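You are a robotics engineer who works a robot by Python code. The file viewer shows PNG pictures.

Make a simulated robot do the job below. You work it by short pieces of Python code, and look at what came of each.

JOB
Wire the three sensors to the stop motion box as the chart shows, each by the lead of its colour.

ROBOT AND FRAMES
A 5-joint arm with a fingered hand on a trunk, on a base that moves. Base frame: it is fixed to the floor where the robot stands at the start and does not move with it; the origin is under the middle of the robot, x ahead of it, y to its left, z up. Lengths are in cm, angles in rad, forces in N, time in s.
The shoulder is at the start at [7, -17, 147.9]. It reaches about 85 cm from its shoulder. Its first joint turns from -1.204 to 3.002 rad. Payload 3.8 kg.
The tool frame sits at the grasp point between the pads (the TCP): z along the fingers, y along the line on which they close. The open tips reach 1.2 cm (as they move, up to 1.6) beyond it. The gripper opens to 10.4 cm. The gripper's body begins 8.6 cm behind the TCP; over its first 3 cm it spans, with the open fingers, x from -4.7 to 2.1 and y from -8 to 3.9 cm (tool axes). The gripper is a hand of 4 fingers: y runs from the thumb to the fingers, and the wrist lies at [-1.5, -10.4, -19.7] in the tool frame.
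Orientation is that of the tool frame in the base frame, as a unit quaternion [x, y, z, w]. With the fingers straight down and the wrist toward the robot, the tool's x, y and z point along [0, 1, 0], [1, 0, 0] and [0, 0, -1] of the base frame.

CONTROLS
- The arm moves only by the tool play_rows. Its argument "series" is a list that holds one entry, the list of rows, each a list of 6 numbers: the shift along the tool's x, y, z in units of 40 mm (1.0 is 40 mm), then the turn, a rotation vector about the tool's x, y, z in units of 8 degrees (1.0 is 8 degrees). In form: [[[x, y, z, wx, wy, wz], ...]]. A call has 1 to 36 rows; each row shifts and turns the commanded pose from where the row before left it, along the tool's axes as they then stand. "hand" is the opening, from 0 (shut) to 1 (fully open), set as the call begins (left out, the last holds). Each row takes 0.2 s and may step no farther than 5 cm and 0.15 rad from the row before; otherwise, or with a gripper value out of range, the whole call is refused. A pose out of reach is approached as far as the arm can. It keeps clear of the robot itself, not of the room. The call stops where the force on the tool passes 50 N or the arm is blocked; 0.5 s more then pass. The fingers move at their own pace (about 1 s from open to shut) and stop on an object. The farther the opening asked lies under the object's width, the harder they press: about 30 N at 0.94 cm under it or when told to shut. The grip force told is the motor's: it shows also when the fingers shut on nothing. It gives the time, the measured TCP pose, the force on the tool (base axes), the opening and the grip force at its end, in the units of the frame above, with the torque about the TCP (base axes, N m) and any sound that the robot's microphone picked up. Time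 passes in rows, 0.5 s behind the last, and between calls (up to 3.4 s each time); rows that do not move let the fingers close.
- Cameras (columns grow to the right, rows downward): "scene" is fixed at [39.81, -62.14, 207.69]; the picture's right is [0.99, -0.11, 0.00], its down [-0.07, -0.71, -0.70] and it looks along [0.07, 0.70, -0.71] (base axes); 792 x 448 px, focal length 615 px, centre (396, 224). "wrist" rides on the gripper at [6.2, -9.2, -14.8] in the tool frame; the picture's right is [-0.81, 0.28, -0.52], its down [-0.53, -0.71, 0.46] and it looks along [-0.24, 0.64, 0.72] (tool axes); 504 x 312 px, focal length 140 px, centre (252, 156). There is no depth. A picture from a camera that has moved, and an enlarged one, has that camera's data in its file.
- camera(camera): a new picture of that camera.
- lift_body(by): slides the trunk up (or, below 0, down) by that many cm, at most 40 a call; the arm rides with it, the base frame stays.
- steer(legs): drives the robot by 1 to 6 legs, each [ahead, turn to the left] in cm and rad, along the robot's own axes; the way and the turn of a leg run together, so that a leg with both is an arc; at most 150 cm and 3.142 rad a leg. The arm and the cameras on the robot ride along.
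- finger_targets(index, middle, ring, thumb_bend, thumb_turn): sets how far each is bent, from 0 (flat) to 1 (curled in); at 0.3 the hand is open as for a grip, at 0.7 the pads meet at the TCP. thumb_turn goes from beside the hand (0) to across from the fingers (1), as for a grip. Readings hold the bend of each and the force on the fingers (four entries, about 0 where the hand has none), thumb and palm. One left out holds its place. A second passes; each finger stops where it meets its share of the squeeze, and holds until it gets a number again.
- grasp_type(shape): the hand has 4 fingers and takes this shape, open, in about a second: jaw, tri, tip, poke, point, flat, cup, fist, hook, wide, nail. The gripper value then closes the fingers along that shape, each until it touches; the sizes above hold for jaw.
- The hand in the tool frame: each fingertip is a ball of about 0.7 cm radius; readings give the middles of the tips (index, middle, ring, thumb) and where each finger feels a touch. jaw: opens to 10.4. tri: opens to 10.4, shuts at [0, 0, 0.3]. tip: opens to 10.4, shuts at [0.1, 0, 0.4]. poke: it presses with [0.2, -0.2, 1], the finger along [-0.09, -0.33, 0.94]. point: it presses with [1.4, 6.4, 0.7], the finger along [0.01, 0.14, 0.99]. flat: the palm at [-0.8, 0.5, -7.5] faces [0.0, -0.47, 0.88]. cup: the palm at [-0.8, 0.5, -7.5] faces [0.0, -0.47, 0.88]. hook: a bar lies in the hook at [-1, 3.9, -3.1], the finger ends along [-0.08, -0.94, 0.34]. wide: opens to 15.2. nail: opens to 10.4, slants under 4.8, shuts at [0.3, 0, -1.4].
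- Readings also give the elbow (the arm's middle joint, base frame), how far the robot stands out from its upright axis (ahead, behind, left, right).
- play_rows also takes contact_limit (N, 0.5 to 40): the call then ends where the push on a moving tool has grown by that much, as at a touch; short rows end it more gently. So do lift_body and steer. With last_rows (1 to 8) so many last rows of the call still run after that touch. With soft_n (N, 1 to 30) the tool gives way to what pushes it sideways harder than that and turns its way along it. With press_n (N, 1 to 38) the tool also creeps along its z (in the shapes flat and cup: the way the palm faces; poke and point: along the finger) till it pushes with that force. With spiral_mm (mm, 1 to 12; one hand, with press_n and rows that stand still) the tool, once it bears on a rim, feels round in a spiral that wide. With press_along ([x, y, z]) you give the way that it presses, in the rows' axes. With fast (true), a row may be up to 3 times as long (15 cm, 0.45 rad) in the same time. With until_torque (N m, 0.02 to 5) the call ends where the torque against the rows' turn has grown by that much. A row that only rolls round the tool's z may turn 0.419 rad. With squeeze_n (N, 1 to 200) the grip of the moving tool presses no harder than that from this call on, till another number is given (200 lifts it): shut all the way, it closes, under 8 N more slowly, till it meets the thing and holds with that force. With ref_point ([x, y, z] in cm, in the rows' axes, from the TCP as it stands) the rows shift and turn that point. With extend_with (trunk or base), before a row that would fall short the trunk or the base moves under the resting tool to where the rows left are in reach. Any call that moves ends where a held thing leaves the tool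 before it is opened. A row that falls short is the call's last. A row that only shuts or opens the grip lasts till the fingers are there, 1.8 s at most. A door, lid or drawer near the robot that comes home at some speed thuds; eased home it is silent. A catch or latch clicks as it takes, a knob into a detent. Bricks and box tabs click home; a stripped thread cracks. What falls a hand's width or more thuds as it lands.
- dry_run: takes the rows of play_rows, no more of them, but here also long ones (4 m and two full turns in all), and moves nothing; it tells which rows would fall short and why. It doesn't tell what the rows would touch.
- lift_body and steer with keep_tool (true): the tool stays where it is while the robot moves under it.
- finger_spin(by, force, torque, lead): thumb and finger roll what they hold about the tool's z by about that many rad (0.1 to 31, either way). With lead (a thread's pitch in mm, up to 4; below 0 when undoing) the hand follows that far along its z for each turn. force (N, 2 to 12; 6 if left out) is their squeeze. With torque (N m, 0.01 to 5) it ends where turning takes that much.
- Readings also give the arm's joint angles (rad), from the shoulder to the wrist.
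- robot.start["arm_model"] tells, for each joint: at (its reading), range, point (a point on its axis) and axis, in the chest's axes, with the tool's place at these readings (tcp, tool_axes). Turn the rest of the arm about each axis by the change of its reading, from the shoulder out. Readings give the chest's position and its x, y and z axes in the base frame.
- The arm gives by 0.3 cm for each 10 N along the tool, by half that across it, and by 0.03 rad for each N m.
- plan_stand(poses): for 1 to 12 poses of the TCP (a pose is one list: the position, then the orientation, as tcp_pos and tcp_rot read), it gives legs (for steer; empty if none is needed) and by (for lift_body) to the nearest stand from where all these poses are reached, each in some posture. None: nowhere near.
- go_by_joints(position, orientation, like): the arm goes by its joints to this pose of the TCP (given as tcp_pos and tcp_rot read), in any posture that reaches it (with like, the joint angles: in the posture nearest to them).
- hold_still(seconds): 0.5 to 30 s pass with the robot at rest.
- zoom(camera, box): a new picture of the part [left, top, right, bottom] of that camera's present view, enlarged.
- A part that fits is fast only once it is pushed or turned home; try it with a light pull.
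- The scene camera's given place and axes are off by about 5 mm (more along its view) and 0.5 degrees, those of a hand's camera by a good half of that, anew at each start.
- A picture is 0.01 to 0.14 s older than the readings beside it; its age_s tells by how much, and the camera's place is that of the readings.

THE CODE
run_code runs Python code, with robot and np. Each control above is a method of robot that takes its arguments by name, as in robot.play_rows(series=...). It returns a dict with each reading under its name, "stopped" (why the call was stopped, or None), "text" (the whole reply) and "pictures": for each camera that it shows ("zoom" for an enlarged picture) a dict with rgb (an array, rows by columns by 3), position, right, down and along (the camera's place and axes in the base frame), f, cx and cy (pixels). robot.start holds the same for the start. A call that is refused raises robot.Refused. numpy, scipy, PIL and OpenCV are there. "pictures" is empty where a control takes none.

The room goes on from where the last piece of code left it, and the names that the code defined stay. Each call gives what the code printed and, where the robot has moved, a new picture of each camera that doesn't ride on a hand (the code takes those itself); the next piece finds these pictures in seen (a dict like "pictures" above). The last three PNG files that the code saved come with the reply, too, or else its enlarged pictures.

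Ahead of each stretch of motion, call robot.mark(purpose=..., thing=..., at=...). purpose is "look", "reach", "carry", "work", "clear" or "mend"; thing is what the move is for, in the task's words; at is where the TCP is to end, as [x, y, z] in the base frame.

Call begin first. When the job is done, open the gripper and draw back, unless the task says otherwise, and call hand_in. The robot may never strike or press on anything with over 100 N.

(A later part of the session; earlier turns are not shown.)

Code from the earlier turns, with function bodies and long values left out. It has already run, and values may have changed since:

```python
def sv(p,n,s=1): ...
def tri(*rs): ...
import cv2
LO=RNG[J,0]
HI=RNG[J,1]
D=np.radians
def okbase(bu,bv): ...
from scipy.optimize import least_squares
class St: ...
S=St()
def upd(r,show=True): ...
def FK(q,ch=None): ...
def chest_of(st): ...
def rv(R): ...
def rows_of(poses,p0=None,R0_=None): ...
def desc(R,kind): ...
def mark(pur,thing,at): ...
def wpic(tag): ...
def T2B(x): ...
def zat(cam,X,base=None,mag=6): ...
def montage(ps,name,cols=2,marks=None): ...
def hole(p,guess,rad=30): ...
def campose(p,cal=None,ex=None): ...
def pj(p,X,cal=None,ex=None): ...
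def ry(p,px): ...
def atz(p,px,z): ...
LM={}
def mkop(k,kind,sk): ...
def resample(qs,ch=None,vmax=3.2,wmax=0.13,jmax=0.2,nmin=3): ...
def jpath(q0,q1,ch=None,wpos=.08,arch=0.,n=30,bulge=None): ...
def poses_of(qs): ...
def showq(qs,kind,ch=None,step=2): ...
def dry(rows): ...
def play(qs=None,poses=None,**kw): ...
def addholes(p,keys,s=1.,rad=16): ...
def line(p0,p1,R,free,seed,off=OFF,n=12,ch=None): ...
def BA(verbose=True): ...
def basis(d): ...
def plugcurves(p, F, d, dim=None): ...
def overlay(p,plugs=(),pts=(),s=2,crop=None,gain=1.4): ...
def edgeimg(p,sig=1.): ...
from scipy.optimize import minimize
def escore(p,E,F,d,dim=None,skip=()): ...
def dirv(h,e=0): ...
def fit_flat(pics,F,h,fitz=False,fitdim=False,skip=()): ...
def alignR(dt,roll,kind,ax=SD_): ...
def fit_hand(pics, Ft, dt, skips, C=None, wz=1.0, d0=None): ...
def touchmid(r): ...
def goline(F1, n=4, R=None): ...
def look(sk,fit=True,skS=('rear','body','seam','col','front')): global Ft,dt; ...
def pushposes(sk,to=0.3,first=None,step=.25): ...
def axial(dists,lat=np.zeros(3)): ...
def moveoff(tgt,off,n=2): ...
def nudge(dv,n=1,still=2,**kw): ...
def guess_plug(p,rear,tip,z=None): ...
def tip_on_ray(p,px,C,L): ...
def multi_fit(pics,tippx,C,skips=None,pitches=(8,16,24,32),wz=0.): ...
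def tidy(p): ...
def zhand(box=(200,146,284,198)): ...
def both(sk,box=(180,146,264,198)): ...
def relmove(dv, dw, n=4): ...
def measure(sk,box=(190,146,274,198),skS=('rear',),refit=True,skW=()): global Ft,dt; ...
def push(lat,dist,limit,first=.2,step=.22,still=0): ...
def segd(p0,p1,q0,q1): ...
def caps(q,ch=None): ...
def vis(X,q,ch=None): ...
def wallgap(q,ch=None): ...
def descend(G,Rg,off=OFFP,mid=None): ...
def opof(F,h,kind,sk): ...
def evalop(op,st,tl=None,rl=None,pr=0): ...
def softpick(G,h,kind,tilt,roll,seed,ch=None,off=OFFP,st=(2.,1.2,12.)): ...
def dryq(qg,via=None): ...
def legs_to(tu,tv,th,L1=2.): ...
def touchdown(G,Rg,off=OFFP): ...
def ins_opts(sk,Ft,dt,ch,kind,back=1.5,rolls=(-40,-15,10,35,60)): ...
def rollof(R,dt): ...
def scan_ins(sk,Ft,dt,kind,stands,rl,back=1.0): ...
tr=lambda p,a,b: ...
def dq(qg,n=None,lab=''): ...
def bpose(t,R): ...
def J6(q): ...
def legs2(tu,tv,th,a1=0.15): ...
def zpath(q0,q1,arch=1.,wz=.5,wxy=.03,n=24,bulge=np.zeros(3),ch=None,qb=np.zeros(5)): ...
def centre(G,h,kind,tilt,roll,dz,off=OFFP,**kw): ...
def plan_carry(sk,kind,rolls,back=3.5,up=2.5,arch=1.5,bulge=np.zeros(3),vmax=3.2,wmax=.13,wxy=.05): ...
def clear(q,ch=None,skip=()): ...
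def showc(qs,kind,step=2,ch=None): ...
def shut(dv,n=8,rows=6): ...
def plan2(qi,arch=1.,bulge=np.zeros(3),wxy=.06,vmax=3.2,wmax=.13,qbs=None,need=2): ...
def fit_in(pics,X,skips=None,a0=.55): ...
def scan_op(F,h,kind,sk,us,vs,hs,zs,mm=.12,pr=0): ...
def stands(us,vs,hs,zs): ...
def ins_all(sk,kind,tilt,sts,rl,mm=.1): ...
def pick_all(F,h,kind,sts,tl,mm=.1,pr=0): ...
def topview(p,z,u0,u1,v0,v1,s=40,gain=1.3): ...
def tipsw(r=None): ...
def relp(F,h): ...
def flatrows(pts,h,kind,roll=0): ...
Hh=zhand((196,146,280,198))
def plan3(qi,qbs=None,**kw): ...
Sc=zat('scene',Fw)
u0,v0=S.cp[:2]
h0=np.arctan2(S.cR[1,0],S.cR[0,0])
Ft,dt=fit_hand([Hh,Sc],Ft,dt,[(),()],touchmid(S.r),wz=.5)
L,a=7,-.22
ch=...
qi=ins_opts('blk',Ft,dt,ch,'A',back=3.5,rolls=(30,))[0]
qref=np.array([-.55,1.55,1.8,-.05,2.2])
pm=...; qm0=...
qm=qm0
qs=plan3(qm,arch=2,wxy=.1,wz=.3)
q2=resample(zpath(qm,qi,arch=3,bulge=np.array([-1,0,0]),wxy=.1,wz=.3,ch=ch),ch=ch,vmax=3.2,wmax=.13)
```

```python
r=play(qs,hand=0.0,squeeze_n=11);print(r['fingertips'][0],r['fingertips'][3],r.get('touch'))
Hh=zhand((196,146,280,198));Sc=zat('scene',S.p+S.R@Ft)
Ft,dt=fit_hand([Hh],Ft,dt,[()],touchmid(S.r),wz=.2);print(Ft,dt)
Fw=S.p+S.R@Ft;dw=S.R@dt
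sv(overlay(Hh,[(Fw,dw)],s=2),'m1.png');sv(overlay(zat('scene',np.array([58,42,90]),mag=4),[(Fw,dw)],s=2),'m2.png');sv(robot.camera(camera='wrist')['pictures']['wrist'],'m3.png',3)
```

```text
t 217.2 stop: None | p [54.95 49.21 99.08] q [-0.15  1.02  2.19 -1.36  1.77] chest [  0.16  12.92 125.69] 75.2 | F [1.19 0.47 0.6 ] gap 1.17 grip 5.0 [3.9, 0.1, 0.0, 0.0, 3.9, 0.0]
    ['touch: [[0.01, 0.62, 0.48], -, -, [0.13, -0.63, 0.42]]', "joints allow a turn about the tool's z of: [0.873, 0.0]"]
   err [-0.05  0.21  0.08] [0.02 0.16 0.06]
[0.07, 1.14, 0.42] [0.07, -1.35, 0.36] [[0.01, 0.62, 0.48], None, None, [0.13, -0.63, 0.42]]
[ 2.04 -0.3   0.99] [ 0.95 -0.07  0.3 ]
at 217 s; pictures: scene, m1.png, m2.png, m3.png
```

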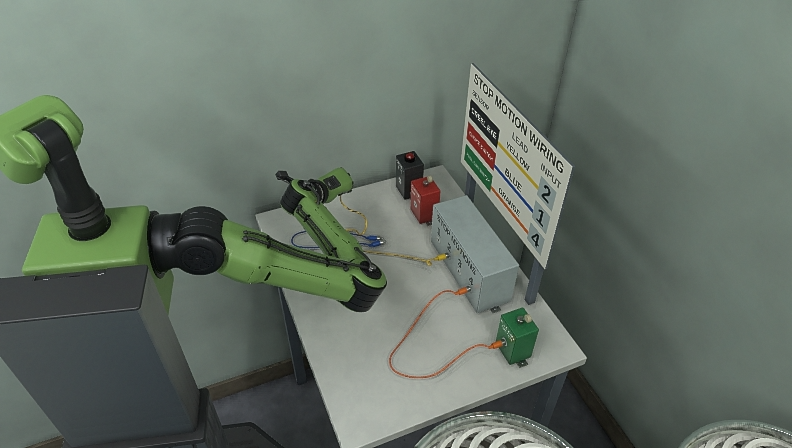

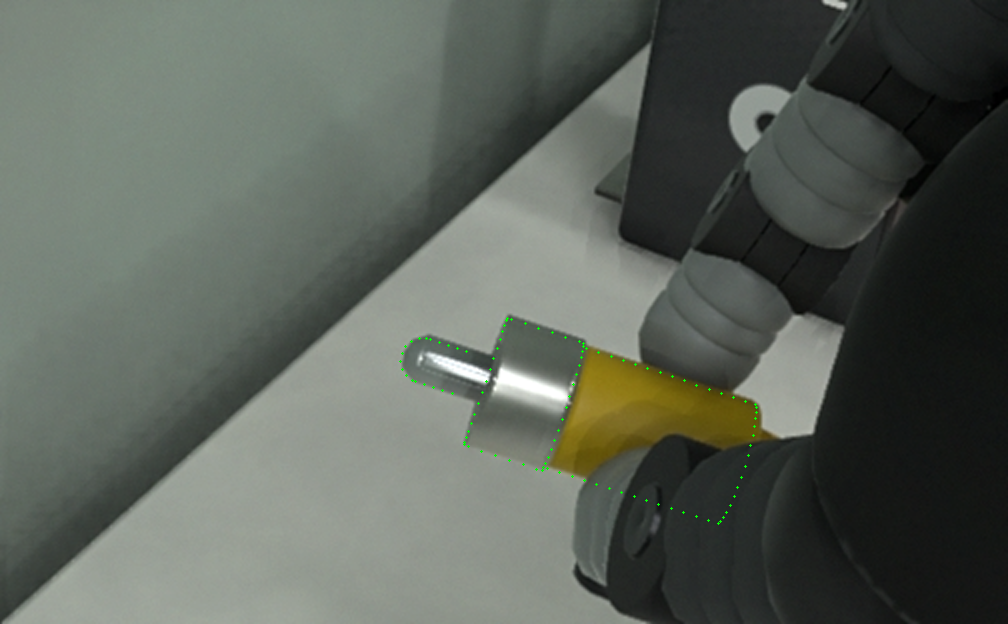

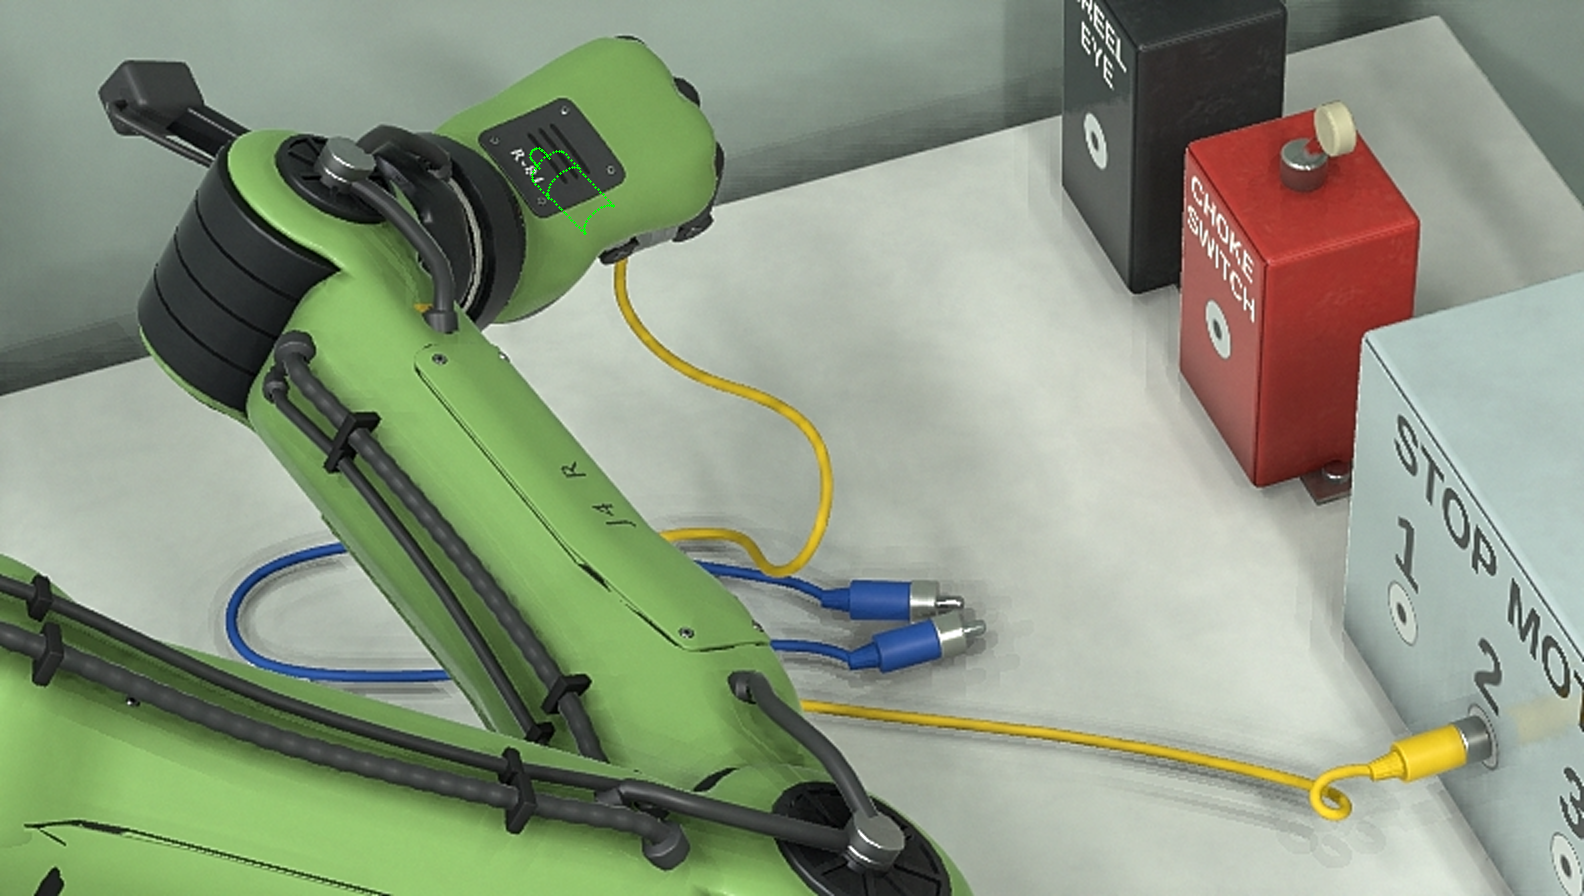

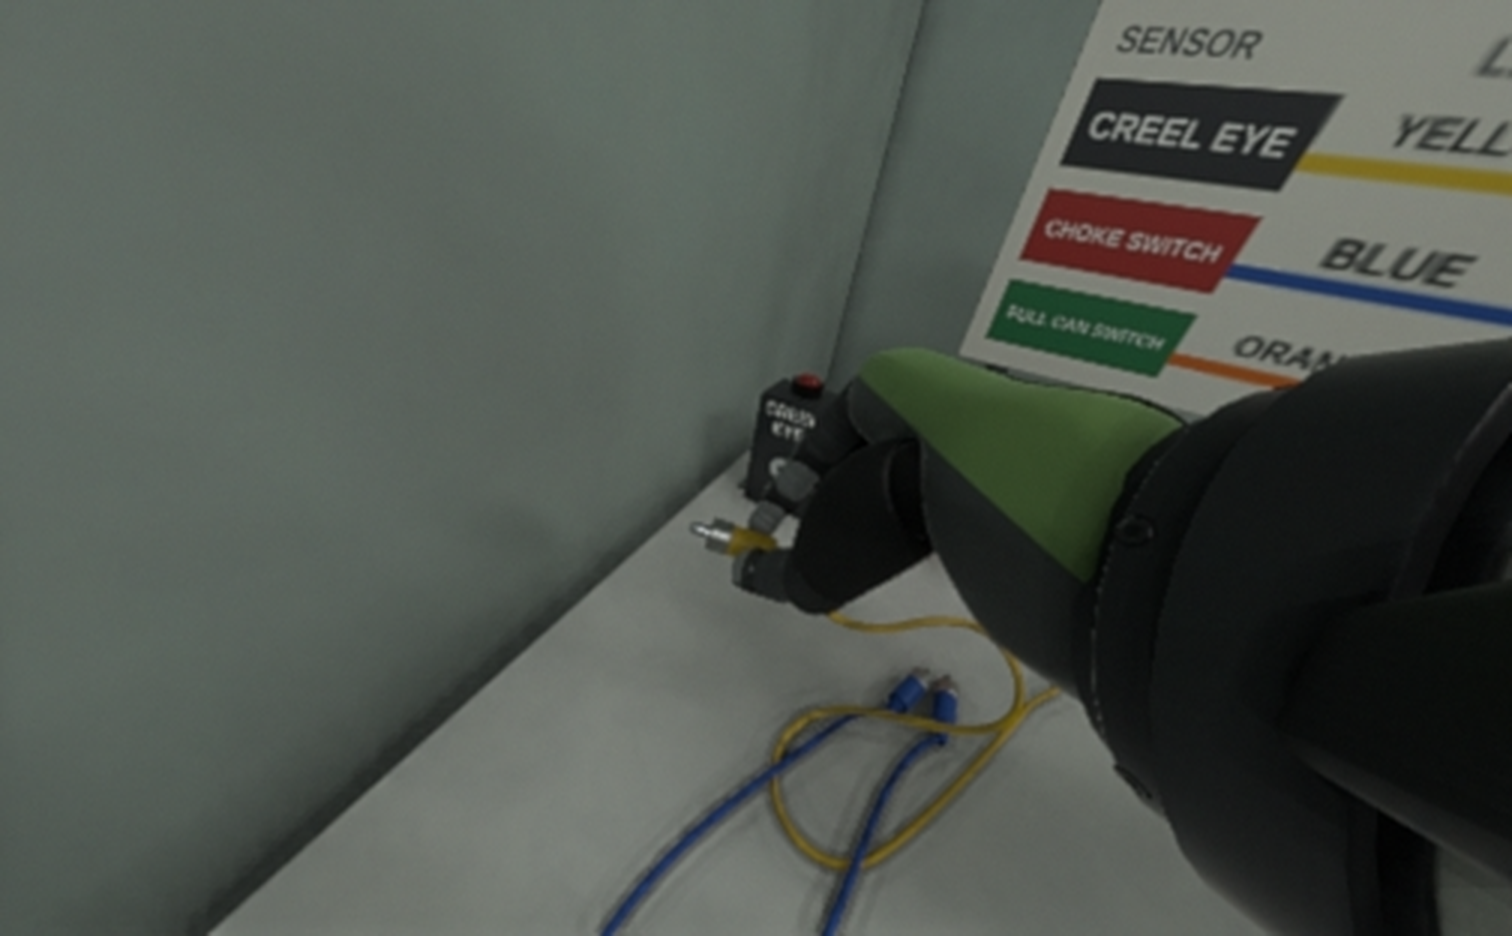

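```python
r=upd(robot.steer(legs=[[7,-0.22]]))
qi=ins_opts('blk',Ft,dt,(S.cp,S.cR),'A',back=3.5,rolls=(30,));print(qi);qi=[q for q in qi if q[0]>0][0];print(rollof(FK(qi)[1],dt),clear(qi))
qs=plan3(qi,arch=2.5,bulge=np.array([-1,0,0]),wxy=.1,wz=.3)
mc=min(clear(q)[1] for q in qs);print(mc)
if mc>2 and r['finger_gap']>.9:
    r=play(qs,contact_limit=None) if False else play(qs)
    print(r['fingertips'][0],r['fingertips'][3],r.get('touch'))
    try: rel,dw,Hh,Sc=measure('blk',skS=('rear','body','seam'))
    except Exception as e: print(e)
else: showc(qs,'A')
```

```text
t 218.8 stop: None | p [64.01 43.06 98.92] q [-0.15  1.02  2.19 -1.35  1.77] chest [  2.69  19.53 125.57] 62.7 | F [ 0.73 -0.01  0.  ] gap 1.17 grip 4.7 [3.8, 0.0, 0.0, 0.0, 3.7, 0.0]
    ['touch: [[0.0, 0.74, 0.45], -, -, [0.13, -0.7, 0.4]]']
[array([ 0.84,  0.41,  1.  , -1.87,  2.57])]
28.401110442941413 (('fore', 'wall'), 3.1)
[0, 0, 0, 0, 0] 17 ok
3.1
t 222.7 stop: None | p [69.79 53.96 91.45] q [ 0.84  0.41  1.01 -1.88  2.58] chest [  2.66  19.5  125.57] 62.7 | F [-0.54  0.27 -0.4 ] gap 1.17 grip 5.2 [3.9, 0.1, 0.1, 0.0, 3.6, 0.1]
    ['touch: [[-0.06, 0.7, 0.49], -, -, [0.14, -0.66, 0.5]]', "joints allow a turn about the tool's z of: [0.0, 0.0]"]
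   err [-0.11  0.01  0.2 ] [-0.04 -0.12  0.  ]
[0.07, 1.14, 0.42] [0.04, -1.19, 0.32] [[-0.06, 0.7, 0.49], None, None, [0.14, -0.66, 0.5]]
socket here [-0.09 -0.01 -0.01] [0.09, 0.09]
Ft [ 2.07 -0.25  0.98] [ 0.95 -0.05  0.3 ] collar-socket [-3.53 -0.09  0.15] vs map [-3.63 -0.11  0.14] dir [ 1.   -0.02 -0.01]
at 223 s; pictures: scene, m.png, s.png
```

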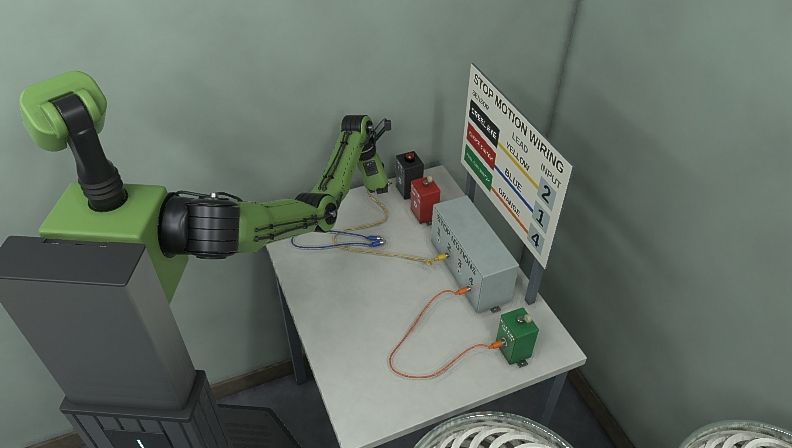

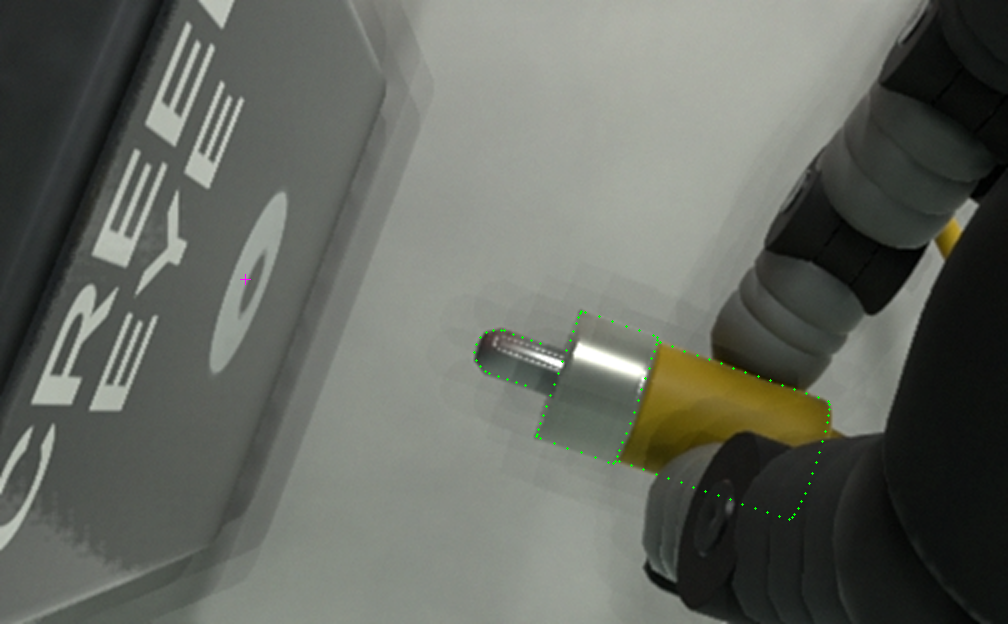

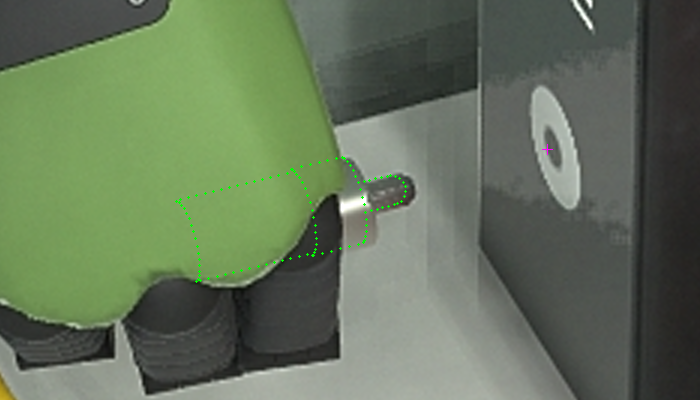

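```python
def ringfit(p,X,R=.98,sig=(2,1)):
    # image shift that puts the socket's ring (radius R, in the face plane) on the picture's edges
    a=np.linspace(0,2*np.pi,72,endpoint=False);x=np.array([0,0,R])
    g0=p['rgb'].astype('f4').mean(2)
    from scipy.ndimage import map_coordinates as mc
    for s in sig:
        g=cv2.GaussianBlur(g0,(0,0),s);gx=cv2.Sobel(g,cv2.CV_32F,1,0);gy=cv2.Sobel(g,cv2.CV_32F,0,1)
        def f(x):
            c=pj(p,X+np.stack([0*a,np.cos(a),np.sin(a)],1)*x[2])+x[:2];t=np.roll(c,-1,0)-np.roll(c,1,0);n=np.stack([t[:,1],-t[:,0]],1);n/=np.linalg.norm(n,axis=1)[:,None]
            n*=np.sign(np.sum(n*(c-c.mean(0))))
            v=mc(gx,[c[:,1]-.5,c[:,0]-.5],order=1)*n[:,0]+mc(gy,[c[:,1]-.5,c[:,0]-.5],order=1)*n[:,1]
            return -np.sum(np.sqrt(np.maximum(-v,0)))
        st=[x+[dx,dy,0] for dx in(-4,0,4) for dy in(-4,0,4)] if s==sig[0] else [x]
        x=min((minimize(f,x0,method='Nelder-Mead',options=dict(initial_simplex=np.vstack([x0,x0+np.diag([1.5,1.5,.04])]),xatol=.01,fatol=.05)) for x0 in st),key=lambda r:r.fun).x
    return pj(p,X)+x[:2],x
def pinfit(p,F,d,skip):
    # image shift of the plug model that fits best
    x=np.zeros(2)
    for s in (2,1):
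        E=edgeimg(p,s)
        def f(x):
            pp=dict(p);pp['cx']=p['cx']+x[0];pp['cy']=p['cy']+x[1];return -escore(pp,E,F,d,None,skip)
        x=minimize(f,x,method='Nelder-Mead',options=dict(initial_simplex=np.vstack([x,x+np.eye(2)*1.5]),xatol=.02,fatol=.05)).x
    return x
def shifted(p,x):
    pp=dict(p);pp['cx']=p['cx']+x[0];pp['cy']=p['cy']+x[1];return pp
def relm(sk,Hh,Sc,skS=('rear','body','seam','col')):
    Fw=Hh['tp']+Hh['tR']@Ft;dw=Hh['tR']@dt;tip=Fw+.7*dw
    ch_,xh=ringfit(Hh,LM[sk]);cs_,xs=ringfit(Sc,LM[sk])
    ph=pinfit(Hh,Fw,dw,());ps=pinfit(Sc,Fw,dw,skS)
    X,e1=tri(ry(Hh,ch_),ry(Sc,cs_));T,e2=tri(ry(Hh,pj(Hh,tip)+ph),ry(Sc,pj(Sc,tip)+ps))
    print('ring shifts',xh,xs,'pin shifts',ph,ps);print('socket-map',X-LM[sk],e1,'pin-model',T-tip,e2,'=> collar-socket',T-.7*dw-X)
    a=overlay(shifted(Hh,ph),[(Fw,dw)],s=2);b=overlay(shifted(Sc,ps),[(Fw,dw)],s=3)
    for im,c,s in((a,ch_,2),(b,cs_,3)): cv2.drawMarker(im['rgb'],(int(round(c[0]*s-.5)),int(round(c[1]*s-.5))),(255,0,255),cv2.MARKER_CROSS,15,1)
    c=(pj(Sc,Fw)*3).astype(int);sv(a,'m.png');sv(np.ascontiguousarray(b['rgb'][max(c[1]-250,0):c[1]+200,max(c[0]-350,0):c[0]+350]),'s.png')
    return T-.7*dw-X,dw
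Ft,dt=fit_hand([Hh],Ft,dt,[()],touchmid(S.r),wz=.2);print(Ft,dt)
rel,dw=relm('blk',Hh,Sc)
```

```text
[ 2.06 -0.23  1.01] [ 0.96 -0.06  0.27]
ring shifts [6.48 2.13 1.02] [0.85 0.33 1.04] pin shifts [-0.    0.01] [ 3.12 -0.24]
socket-map [-0.05 -0.02 -0.02] [0.09, 0.09] pin-model [ 0.07 -0.03 -0.  ] [0.08, 0.08] => collar-socket [-3.5  -0.11  0.12]
at 223 s; pictures: m.png, s.png
```

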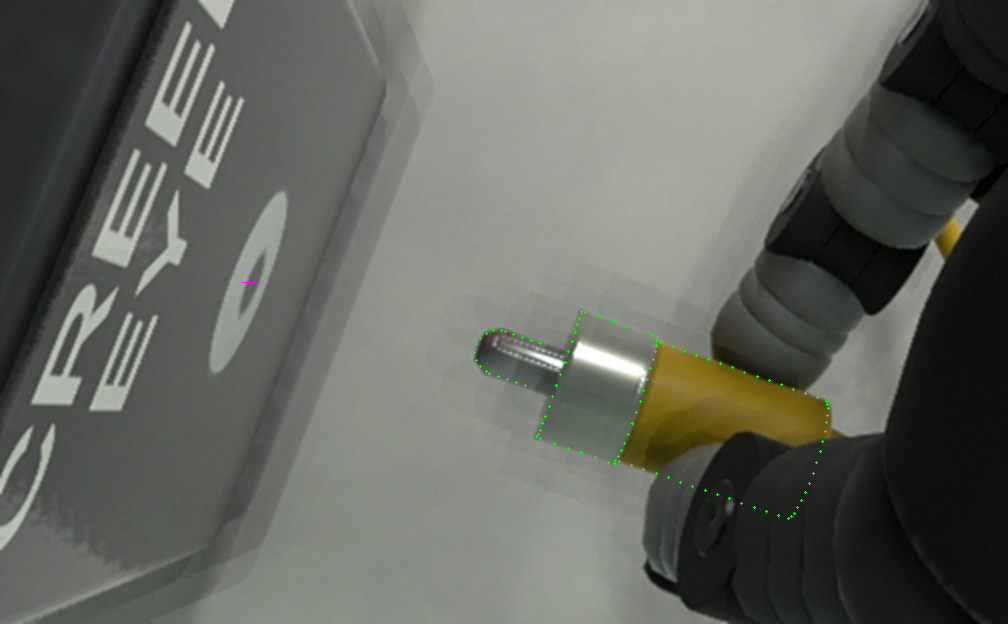

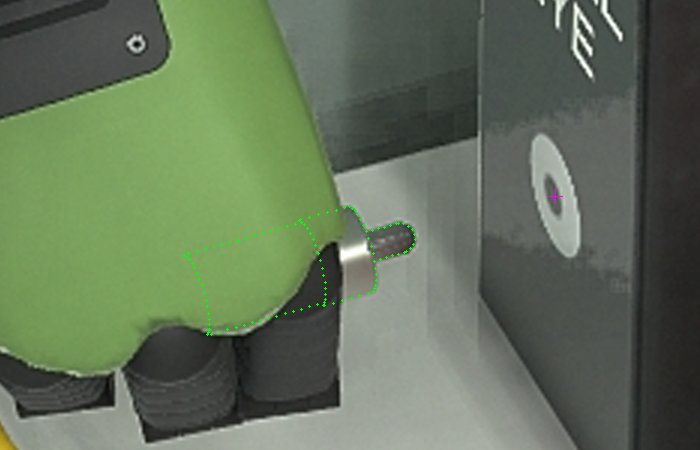

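```python
mark('work','yellow plug into the creel eye sensor',S.p+np.array([3.4,.1,-.1]))
r=play(poses=relmove(np.array([-1.3,0,0])-rel,dw,n=3),contact_limit=4)
print(r['fingertips'][0],r['fingertips'][3],r.get('touch'))
Hh,Sc=both('blk',(190,146,274,198))
Ft,dt=fit_hand([Hh],Ft,dt,[()],touchmid(S.r),wz=.2);print(Ft,dt)
rel,dw=relm('blk',Hh,Sc);print(dw,S.p+S.R@Ft-LM['blk'])
```

```text
t 224.0 stop: None | p [72.01 54.1  91.42] q [ 0.92  0.43  0.83 -1.78  2.53] chest [  2.66  19.51 125.57] 62.7 | F [ 1.14 -0.03 -0.6 ] gap 1.17 grip 4.9 [3.9, 0.0, 0.1, 0.1, 3.7, 0.0]
    ['touch: [[0.03, 0.65, 0.56], -, -, [0.12, -0.78, 0.46]]', "joints allow a turn about the tool's z of: [0.0, 0.0]"]
   err [0.02 0.05 0.04] [0.23 0.42 0.25]
[0.07, 1.14, 0.42] [0.04, -1.19, 0.32] [[0.03, 0.65, 0.56], None, None, [0.12, -0.78, 0.46]]
[ 2.08 -0.27  0.95] [ 0.96 -0.06  0.28]
ring shifts [2.19 2.65 1.01] [0.81 0.24 1.04] pin shifts [ 0.01 -0.01] [2.36 4.34]
socket-map [-0.01  0.02 -0.04] [0.06, 0.06] pin-model [ 0.06 -0.03 -0.29] [0.06, 0.06] => collar-socket [-1.24  0.11 -0.1 ]
[ 1.   -0.01 -0.01] [-1.36  0.12  0.16]
at 224 s; pictures: scene, m.png, s.png
```

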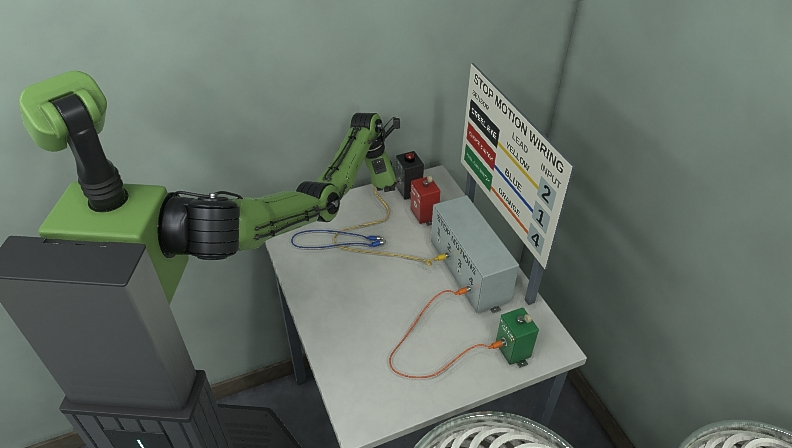

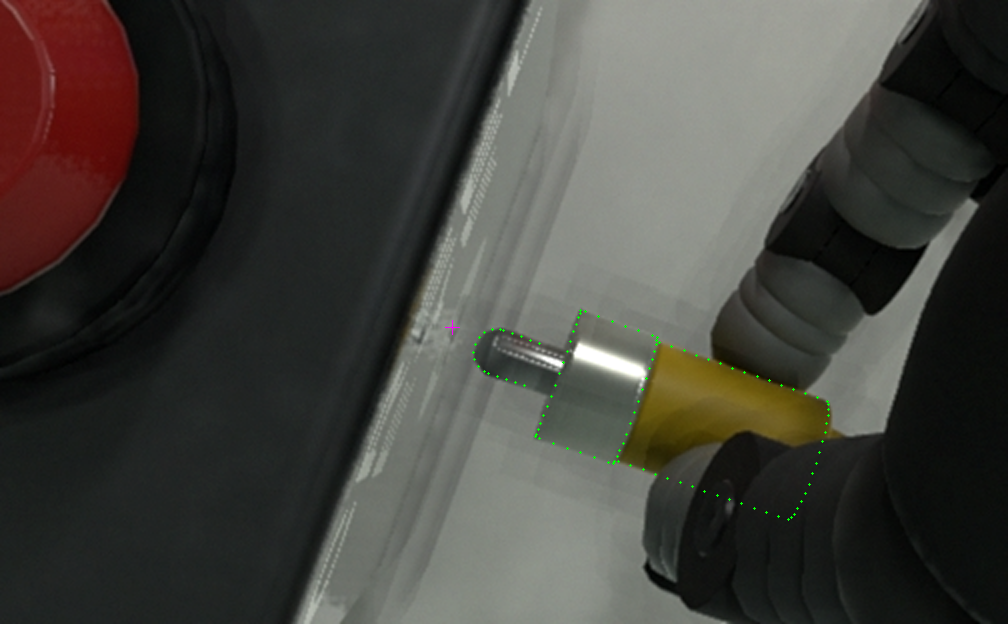

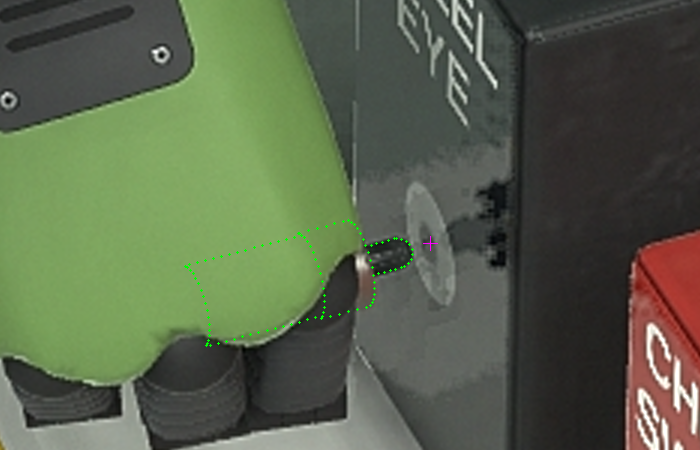

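```python
P=axial([.2],lat=np.array([0,-.1,.08]))
for s in (.45,.7,.95,1.2): P+=axial([s],lat=np.array([0,-.1,.08]))
r=play(poses=P,contact_limit=4,hand=0.0,squeeze_n=14)
print(r['fingertips'][0],r['fingertips'][3],r.get('touch'))
Hh,Sc=both('blk',(190,146,274,198))
F_,d_=fit_hand([Hh],Ft,dt,[('pin',)],touchmid(S.r),wz=.2);print(F_,d_)
Fw=Hh['tp']+Hh['tR']@F_;dw=Hh['tR']@d_;print(Fw-LM['blk'],dw)
sv(overlay(Hh,[(Fw,dw)],s=2),'m1.png');sv(overlay(Sc,[],s=3,crop=(Fw,700,500)),'m2.png')
```

```text
t 225.7 stop: stopped in row 5: the force on the tool changed by as much as was asked; the commanded pose now lies on the row's line, as far along as the tool got | p [72.79 53.89 91.5 ] q [ 0.95  0.44  0.78 -1.76  2.52] chest [  2.71  19.6  125.73] 62.7 | F [-1.45 -0.29 -0.1 ] gap 0.96 grip 11.7 [9.4, 0.1, 0.0, 0.0, 9.0, 0.0]
    ['touch: [[0.15, 0.72, 0.47], -, -, [-0.01, -0.68, 0.4]]', "joints allow a turn about the tool's z of: [0.0, 0.0]", "stopped in row 5: the force on the tool changed by as much as was asked; the commanded pose now lies on the row's line, as far along as the tool got"]
   err [-0.43 -0.1   0.  ] [-0.43 -0.08 -0.1 ]
[0.11, 1.0, 0.4] [0.01, -1.06, 0.2] [[0.15, 0.72, 0.47], None, None, [-0.01, -0.68, 0.4]]
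[ 1.89 -0.22  1.14] [ 0.95 -0.07  0.3 ]
[-0.76  0.01 -0.08] [ 1.    0.02 -0.02]
at 226 s; pictures: scene, m1.png, m2.png
```

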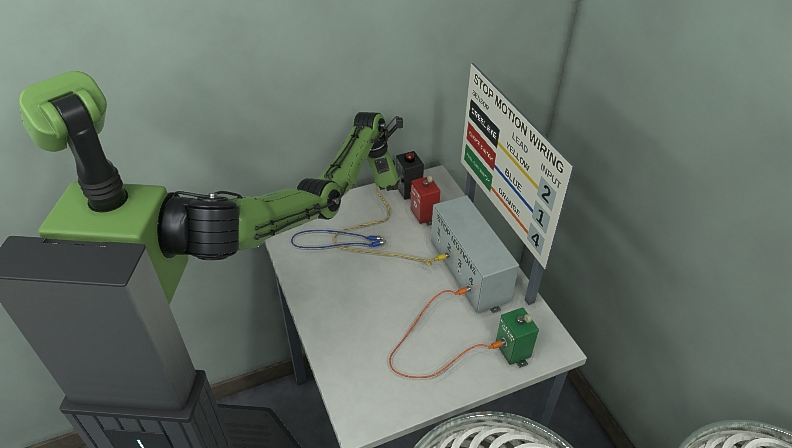

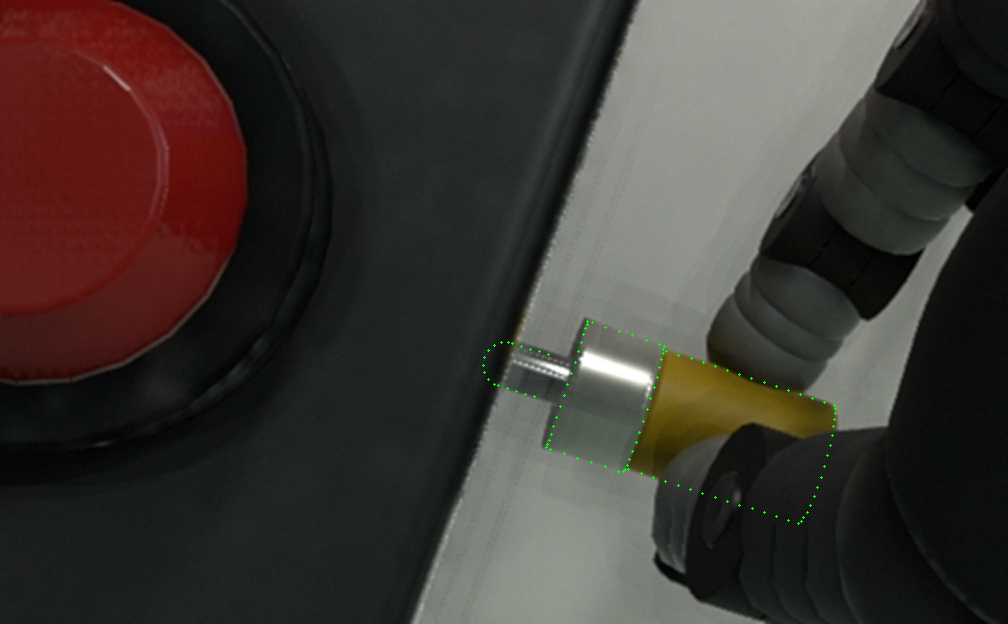

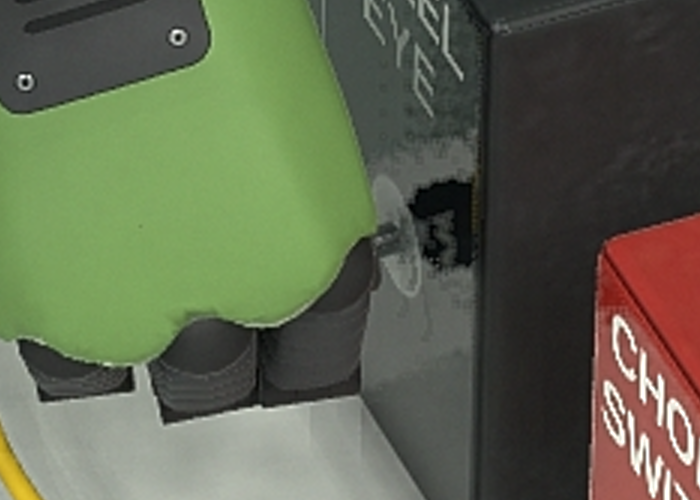

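```python
P=[(S.p,S.R)]
for s in (.2,.4,.6,.8): P+=axial([s])
r=play(poses=P,contact_limit=7,hand=0.0,squeeze_n=30)
print(r['fingertips'][0],r['fingertips'][3],r.get('touch'))
Hh,Sc=both('blk',(190,146,274,198))
F_,d_=fit_hand([Hh],F_,d_,[('pin',)],touchmid(S.r),wz=.2);print(F_,d_)
Fw=Hh['tp']+Hh['tR']@F_;dw=Hh['tR']@d_;print(Fw-LM['blk'],dw)
sv(overlay(Hh,[(Fw,dw)],s=2),'m1.png');sv(overlay(Sc,[],s=3,crop=(Fw,700,500)),'m2.png')
```

```text
t 227.1 stop: stopped in row 5: the force on the tool changed by as much as was asked; the commanded pose now lies on the row's line, as far along as the tool got | p [73.08 53.74 91.71] q [ 0.95  0.44  0.77 -1.75  2.51] chest [  2.62  19.51 125.75] 62.7 | F [-0.74 -2.07  2.2 ] gap 0.6 grip 13.9 [0.0, 0.0, 0.0, 0.0, 0.1, 0.0]
    ["joints allow a turn about the tool's z of: [0.0, 0.0]", "stopped in row 5: the force on the tool changed by as much as was asked; the commanded pose now lies on the row's line, as far along as the tool got"]
   err [-0.51 -0.15  0.21] [-0.23  0.03 -0.09]
[0.2, 0.36, 0.14] [-0.19, -0.38, 0.0] None
Traceback (most recent call last):
  File "code142", line 6, in <module>
    F_,d_=fit_hand([Hh],F_,d_,[('pin',)],touchmid(S.r),wz=.2);print(F_,d_)
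                                         ~~~~~~~~^^^^^
  File "code33", line 16, in touchmid
    t=r.get('touch');return (np.array(t[0])+np.array(t[3]))/2
                                      ~^^^
TypeError: 'NoneType' object is not subscriptable
at 227 s; pictures: scene, 479_zoom.png, 481_zoom.png
```

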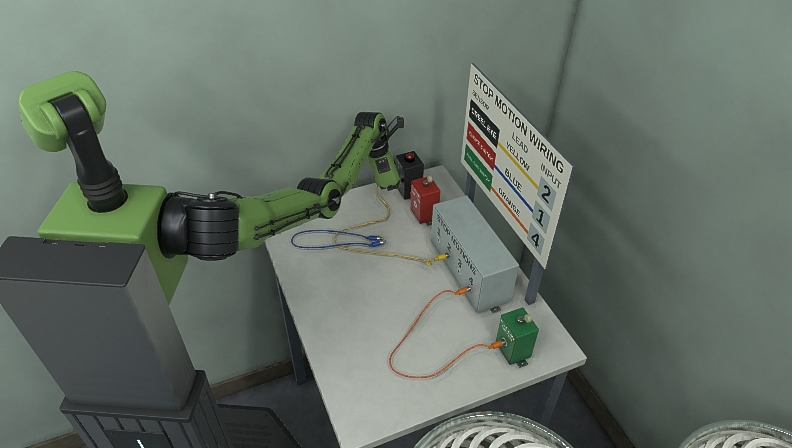

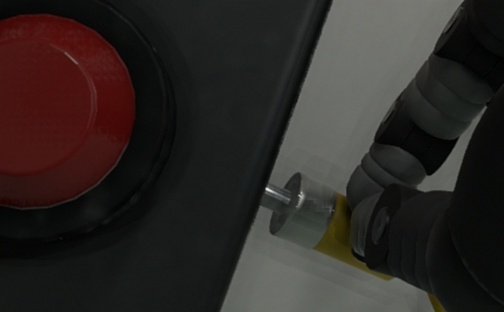

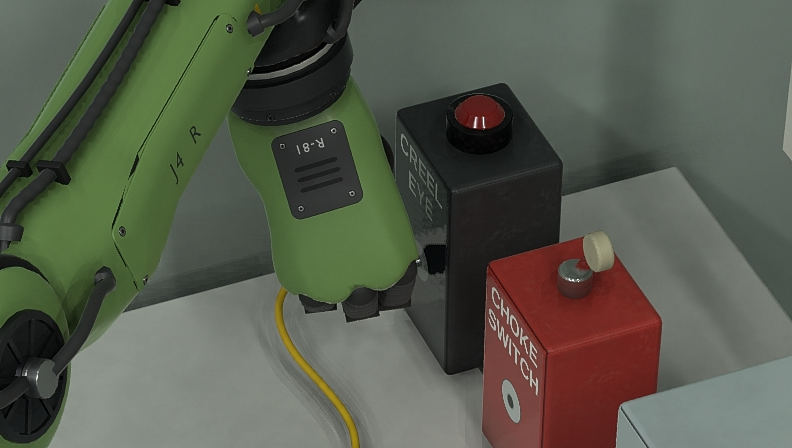

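```python
Hh,Sc=both('blk',(190,146,274,198))
sv(overlay(Hh,s=2,gain=1.8),'m1.png');sv(overlay(zat('scene',np.array([70,52,88])),s=2),'m2.png');sv(overlay(robot.camera(camera='wrist')['pictures']['wrist'],s=3),'m3.png')
```

```text
at 227 s; pictures: m1.png, m2.png, m3.png
```

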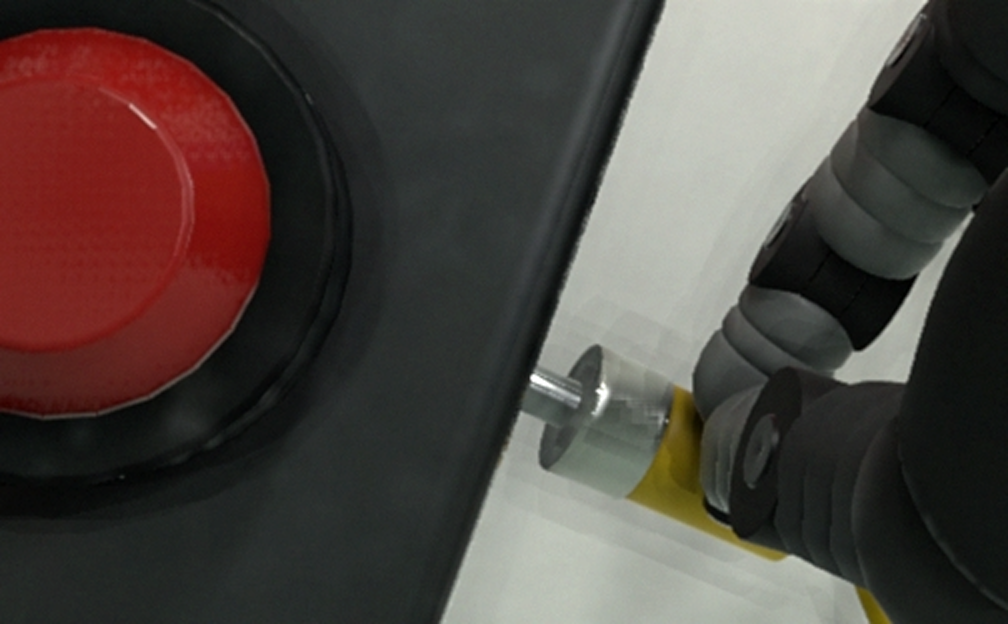

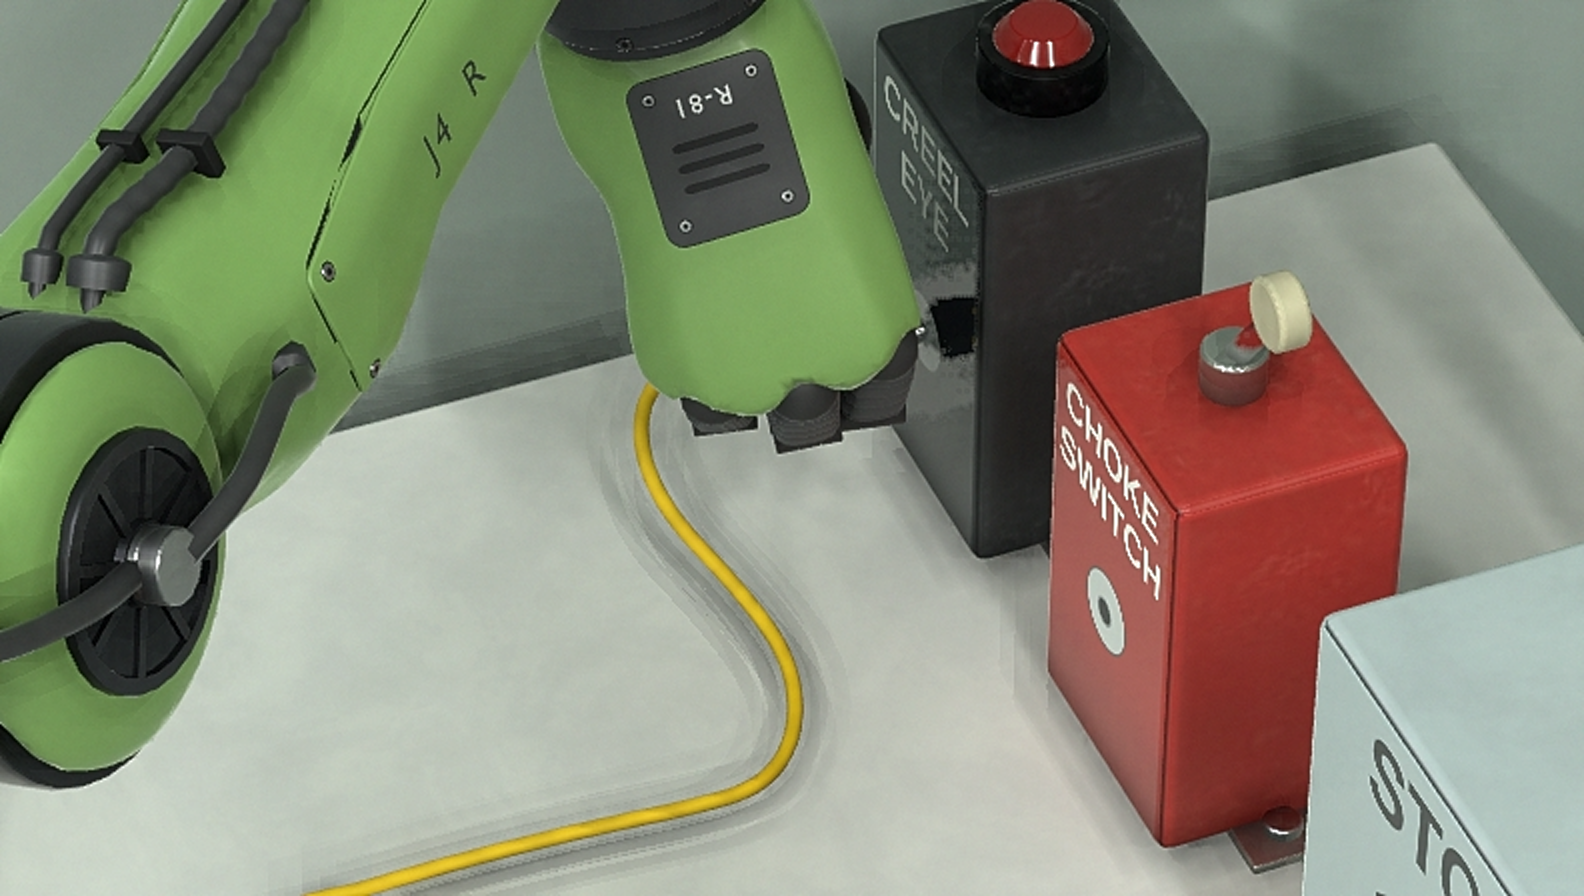

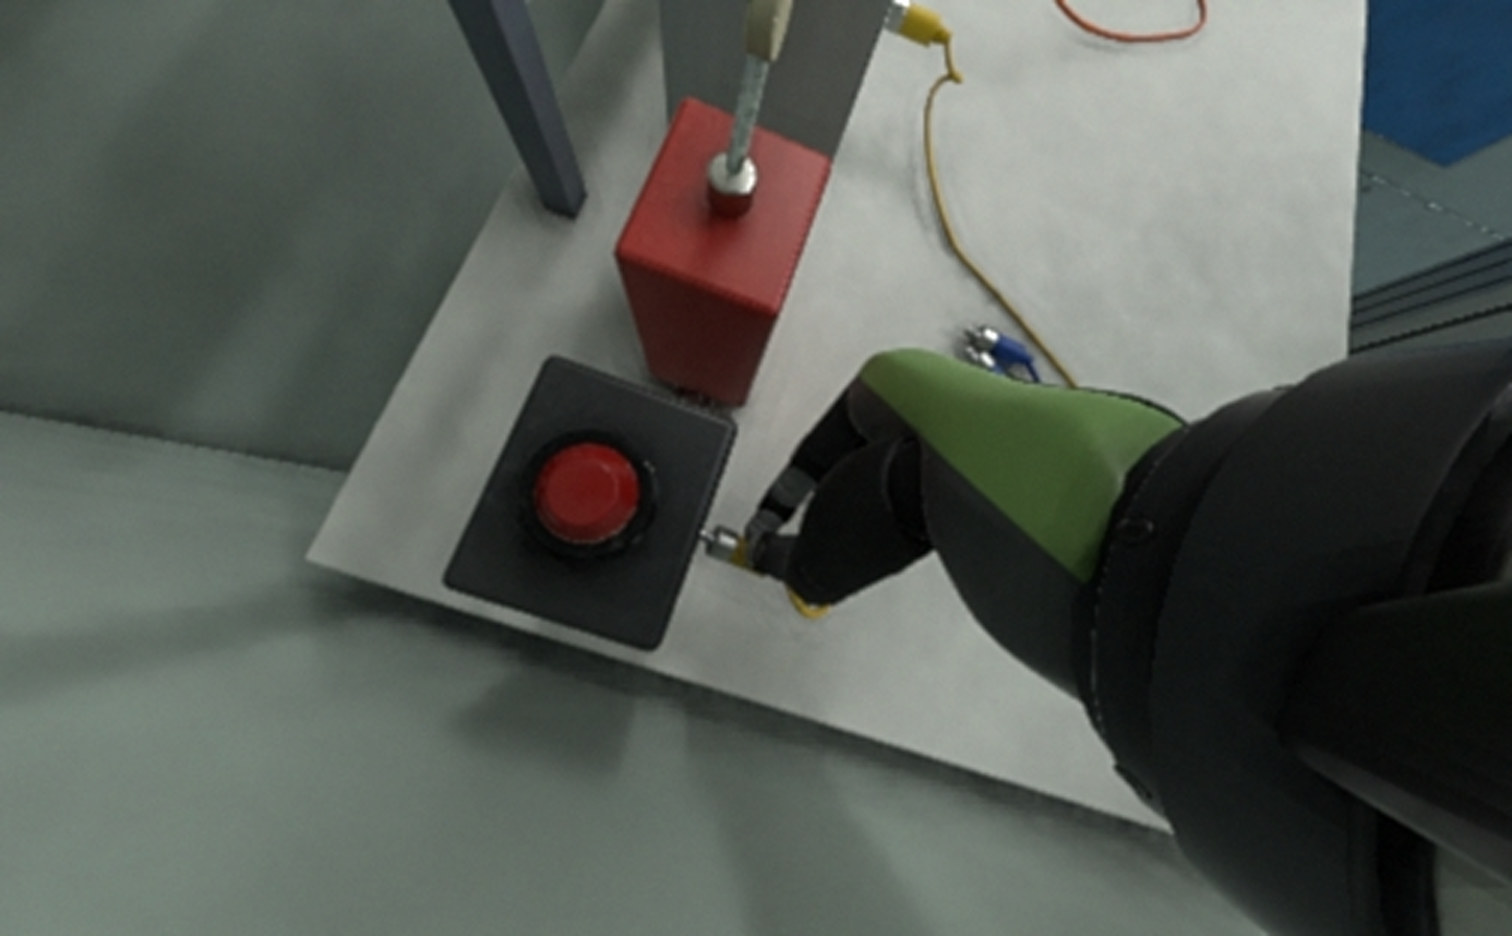

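```python
Xs=LM['blk']+np.array([-.08,0,-.03])
def fit_in2(pics,X,skips,a0=.6,ps=(.2,.4,.6),ys=(-.25,-.1,.05),sg=.08):
    out=[]
    for p0 in ps:
      for y0 in ys:
        x=np.array([a0,y0*3,p0*3,0,0])
        def un(x):
            d=np.array([1,x[1]/3,x[2]/3]);d/=np.linalg.norm(d);return X+np.array([0,x[3],x[4]])-x[0]*d,d
        for sig in (3,1.2):
            Es=[edgeimg(p,sig) for p in pics]
            f=lambda x:-sum(escore(p,E,*un(x),None,sk) for p,E,sk in zip(pics,Es,skips))+2*((x[3]/sg)**2+(x[4]/sg)**2)
            r=minimize(f,x,method='Nelder-Mead',options=dict(initial_simplex=np.vstack([x,x+np.eye(5)*.04*sig]),xatol=.004,fatol=.08,maxfev=500));x=r.x
        out.append((r.fun,*un(x),x))
    out.sort(key=lambda r:r[0])
    for o in out[:4]: print(round(o[0],1),o[1]-X,o[2],o[3])
    return out[0][1],out[0][2]
Hg=dict(Hh);Hg['rgb']=np.clip(Hh['rgb']*1.5,0,255).astype('u1')
Fw,dw=fit_in2([Hg],Xs,[('rear',)])
sv(overlay(Hh,[(Fw,dw)],[Xs],s=3,gain=1.8),'m1.png')
print('pitch',np.degrees(np.arcsin(dw[2])),'yaw',np.degrees(np.arctan2(dw[1],dw[0])))
for s_ in (2.1,2.88,3.45): print(s_,Fw-s_*dw-Xs)
print([t-Xs for t in tipsw()])
```

```text
-316.8 [-0.6   0.05 -0.13] [ 0.97 -0.08  0.21] [ 0.62 -0.24  0.65  0.01 -0.  ]
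-316.7 [-0.58  0.05 -0.14] [ 0.96 -0.08  0.25] [ 0.61 -0.24  0.79  0.01  0.02]
-316.7 [-0.58  0.05 -0.15] [ 0.96 -0.08  0.26] [ 0.6  -0.24  0.82  0.01  0.01]
-316.0 [-0.58  0.06 -0.15] [ 0.96 -0.07  0.26] [ 0.6  -0.23  0.8   0.02  0.01]
pitch 12.233821495084133 yaw -4.602670563521159
2.1 [-2.65  0.22 -0.58]
2.88 [-3.41  0.28 -0.74]
3.45 [-3.96  0.33 -0.87]
[array([-2.29, -0.79,  0.46]), array([-2.65, -0.13,  0.85])]
at 227 s; pictures: m1.png
```

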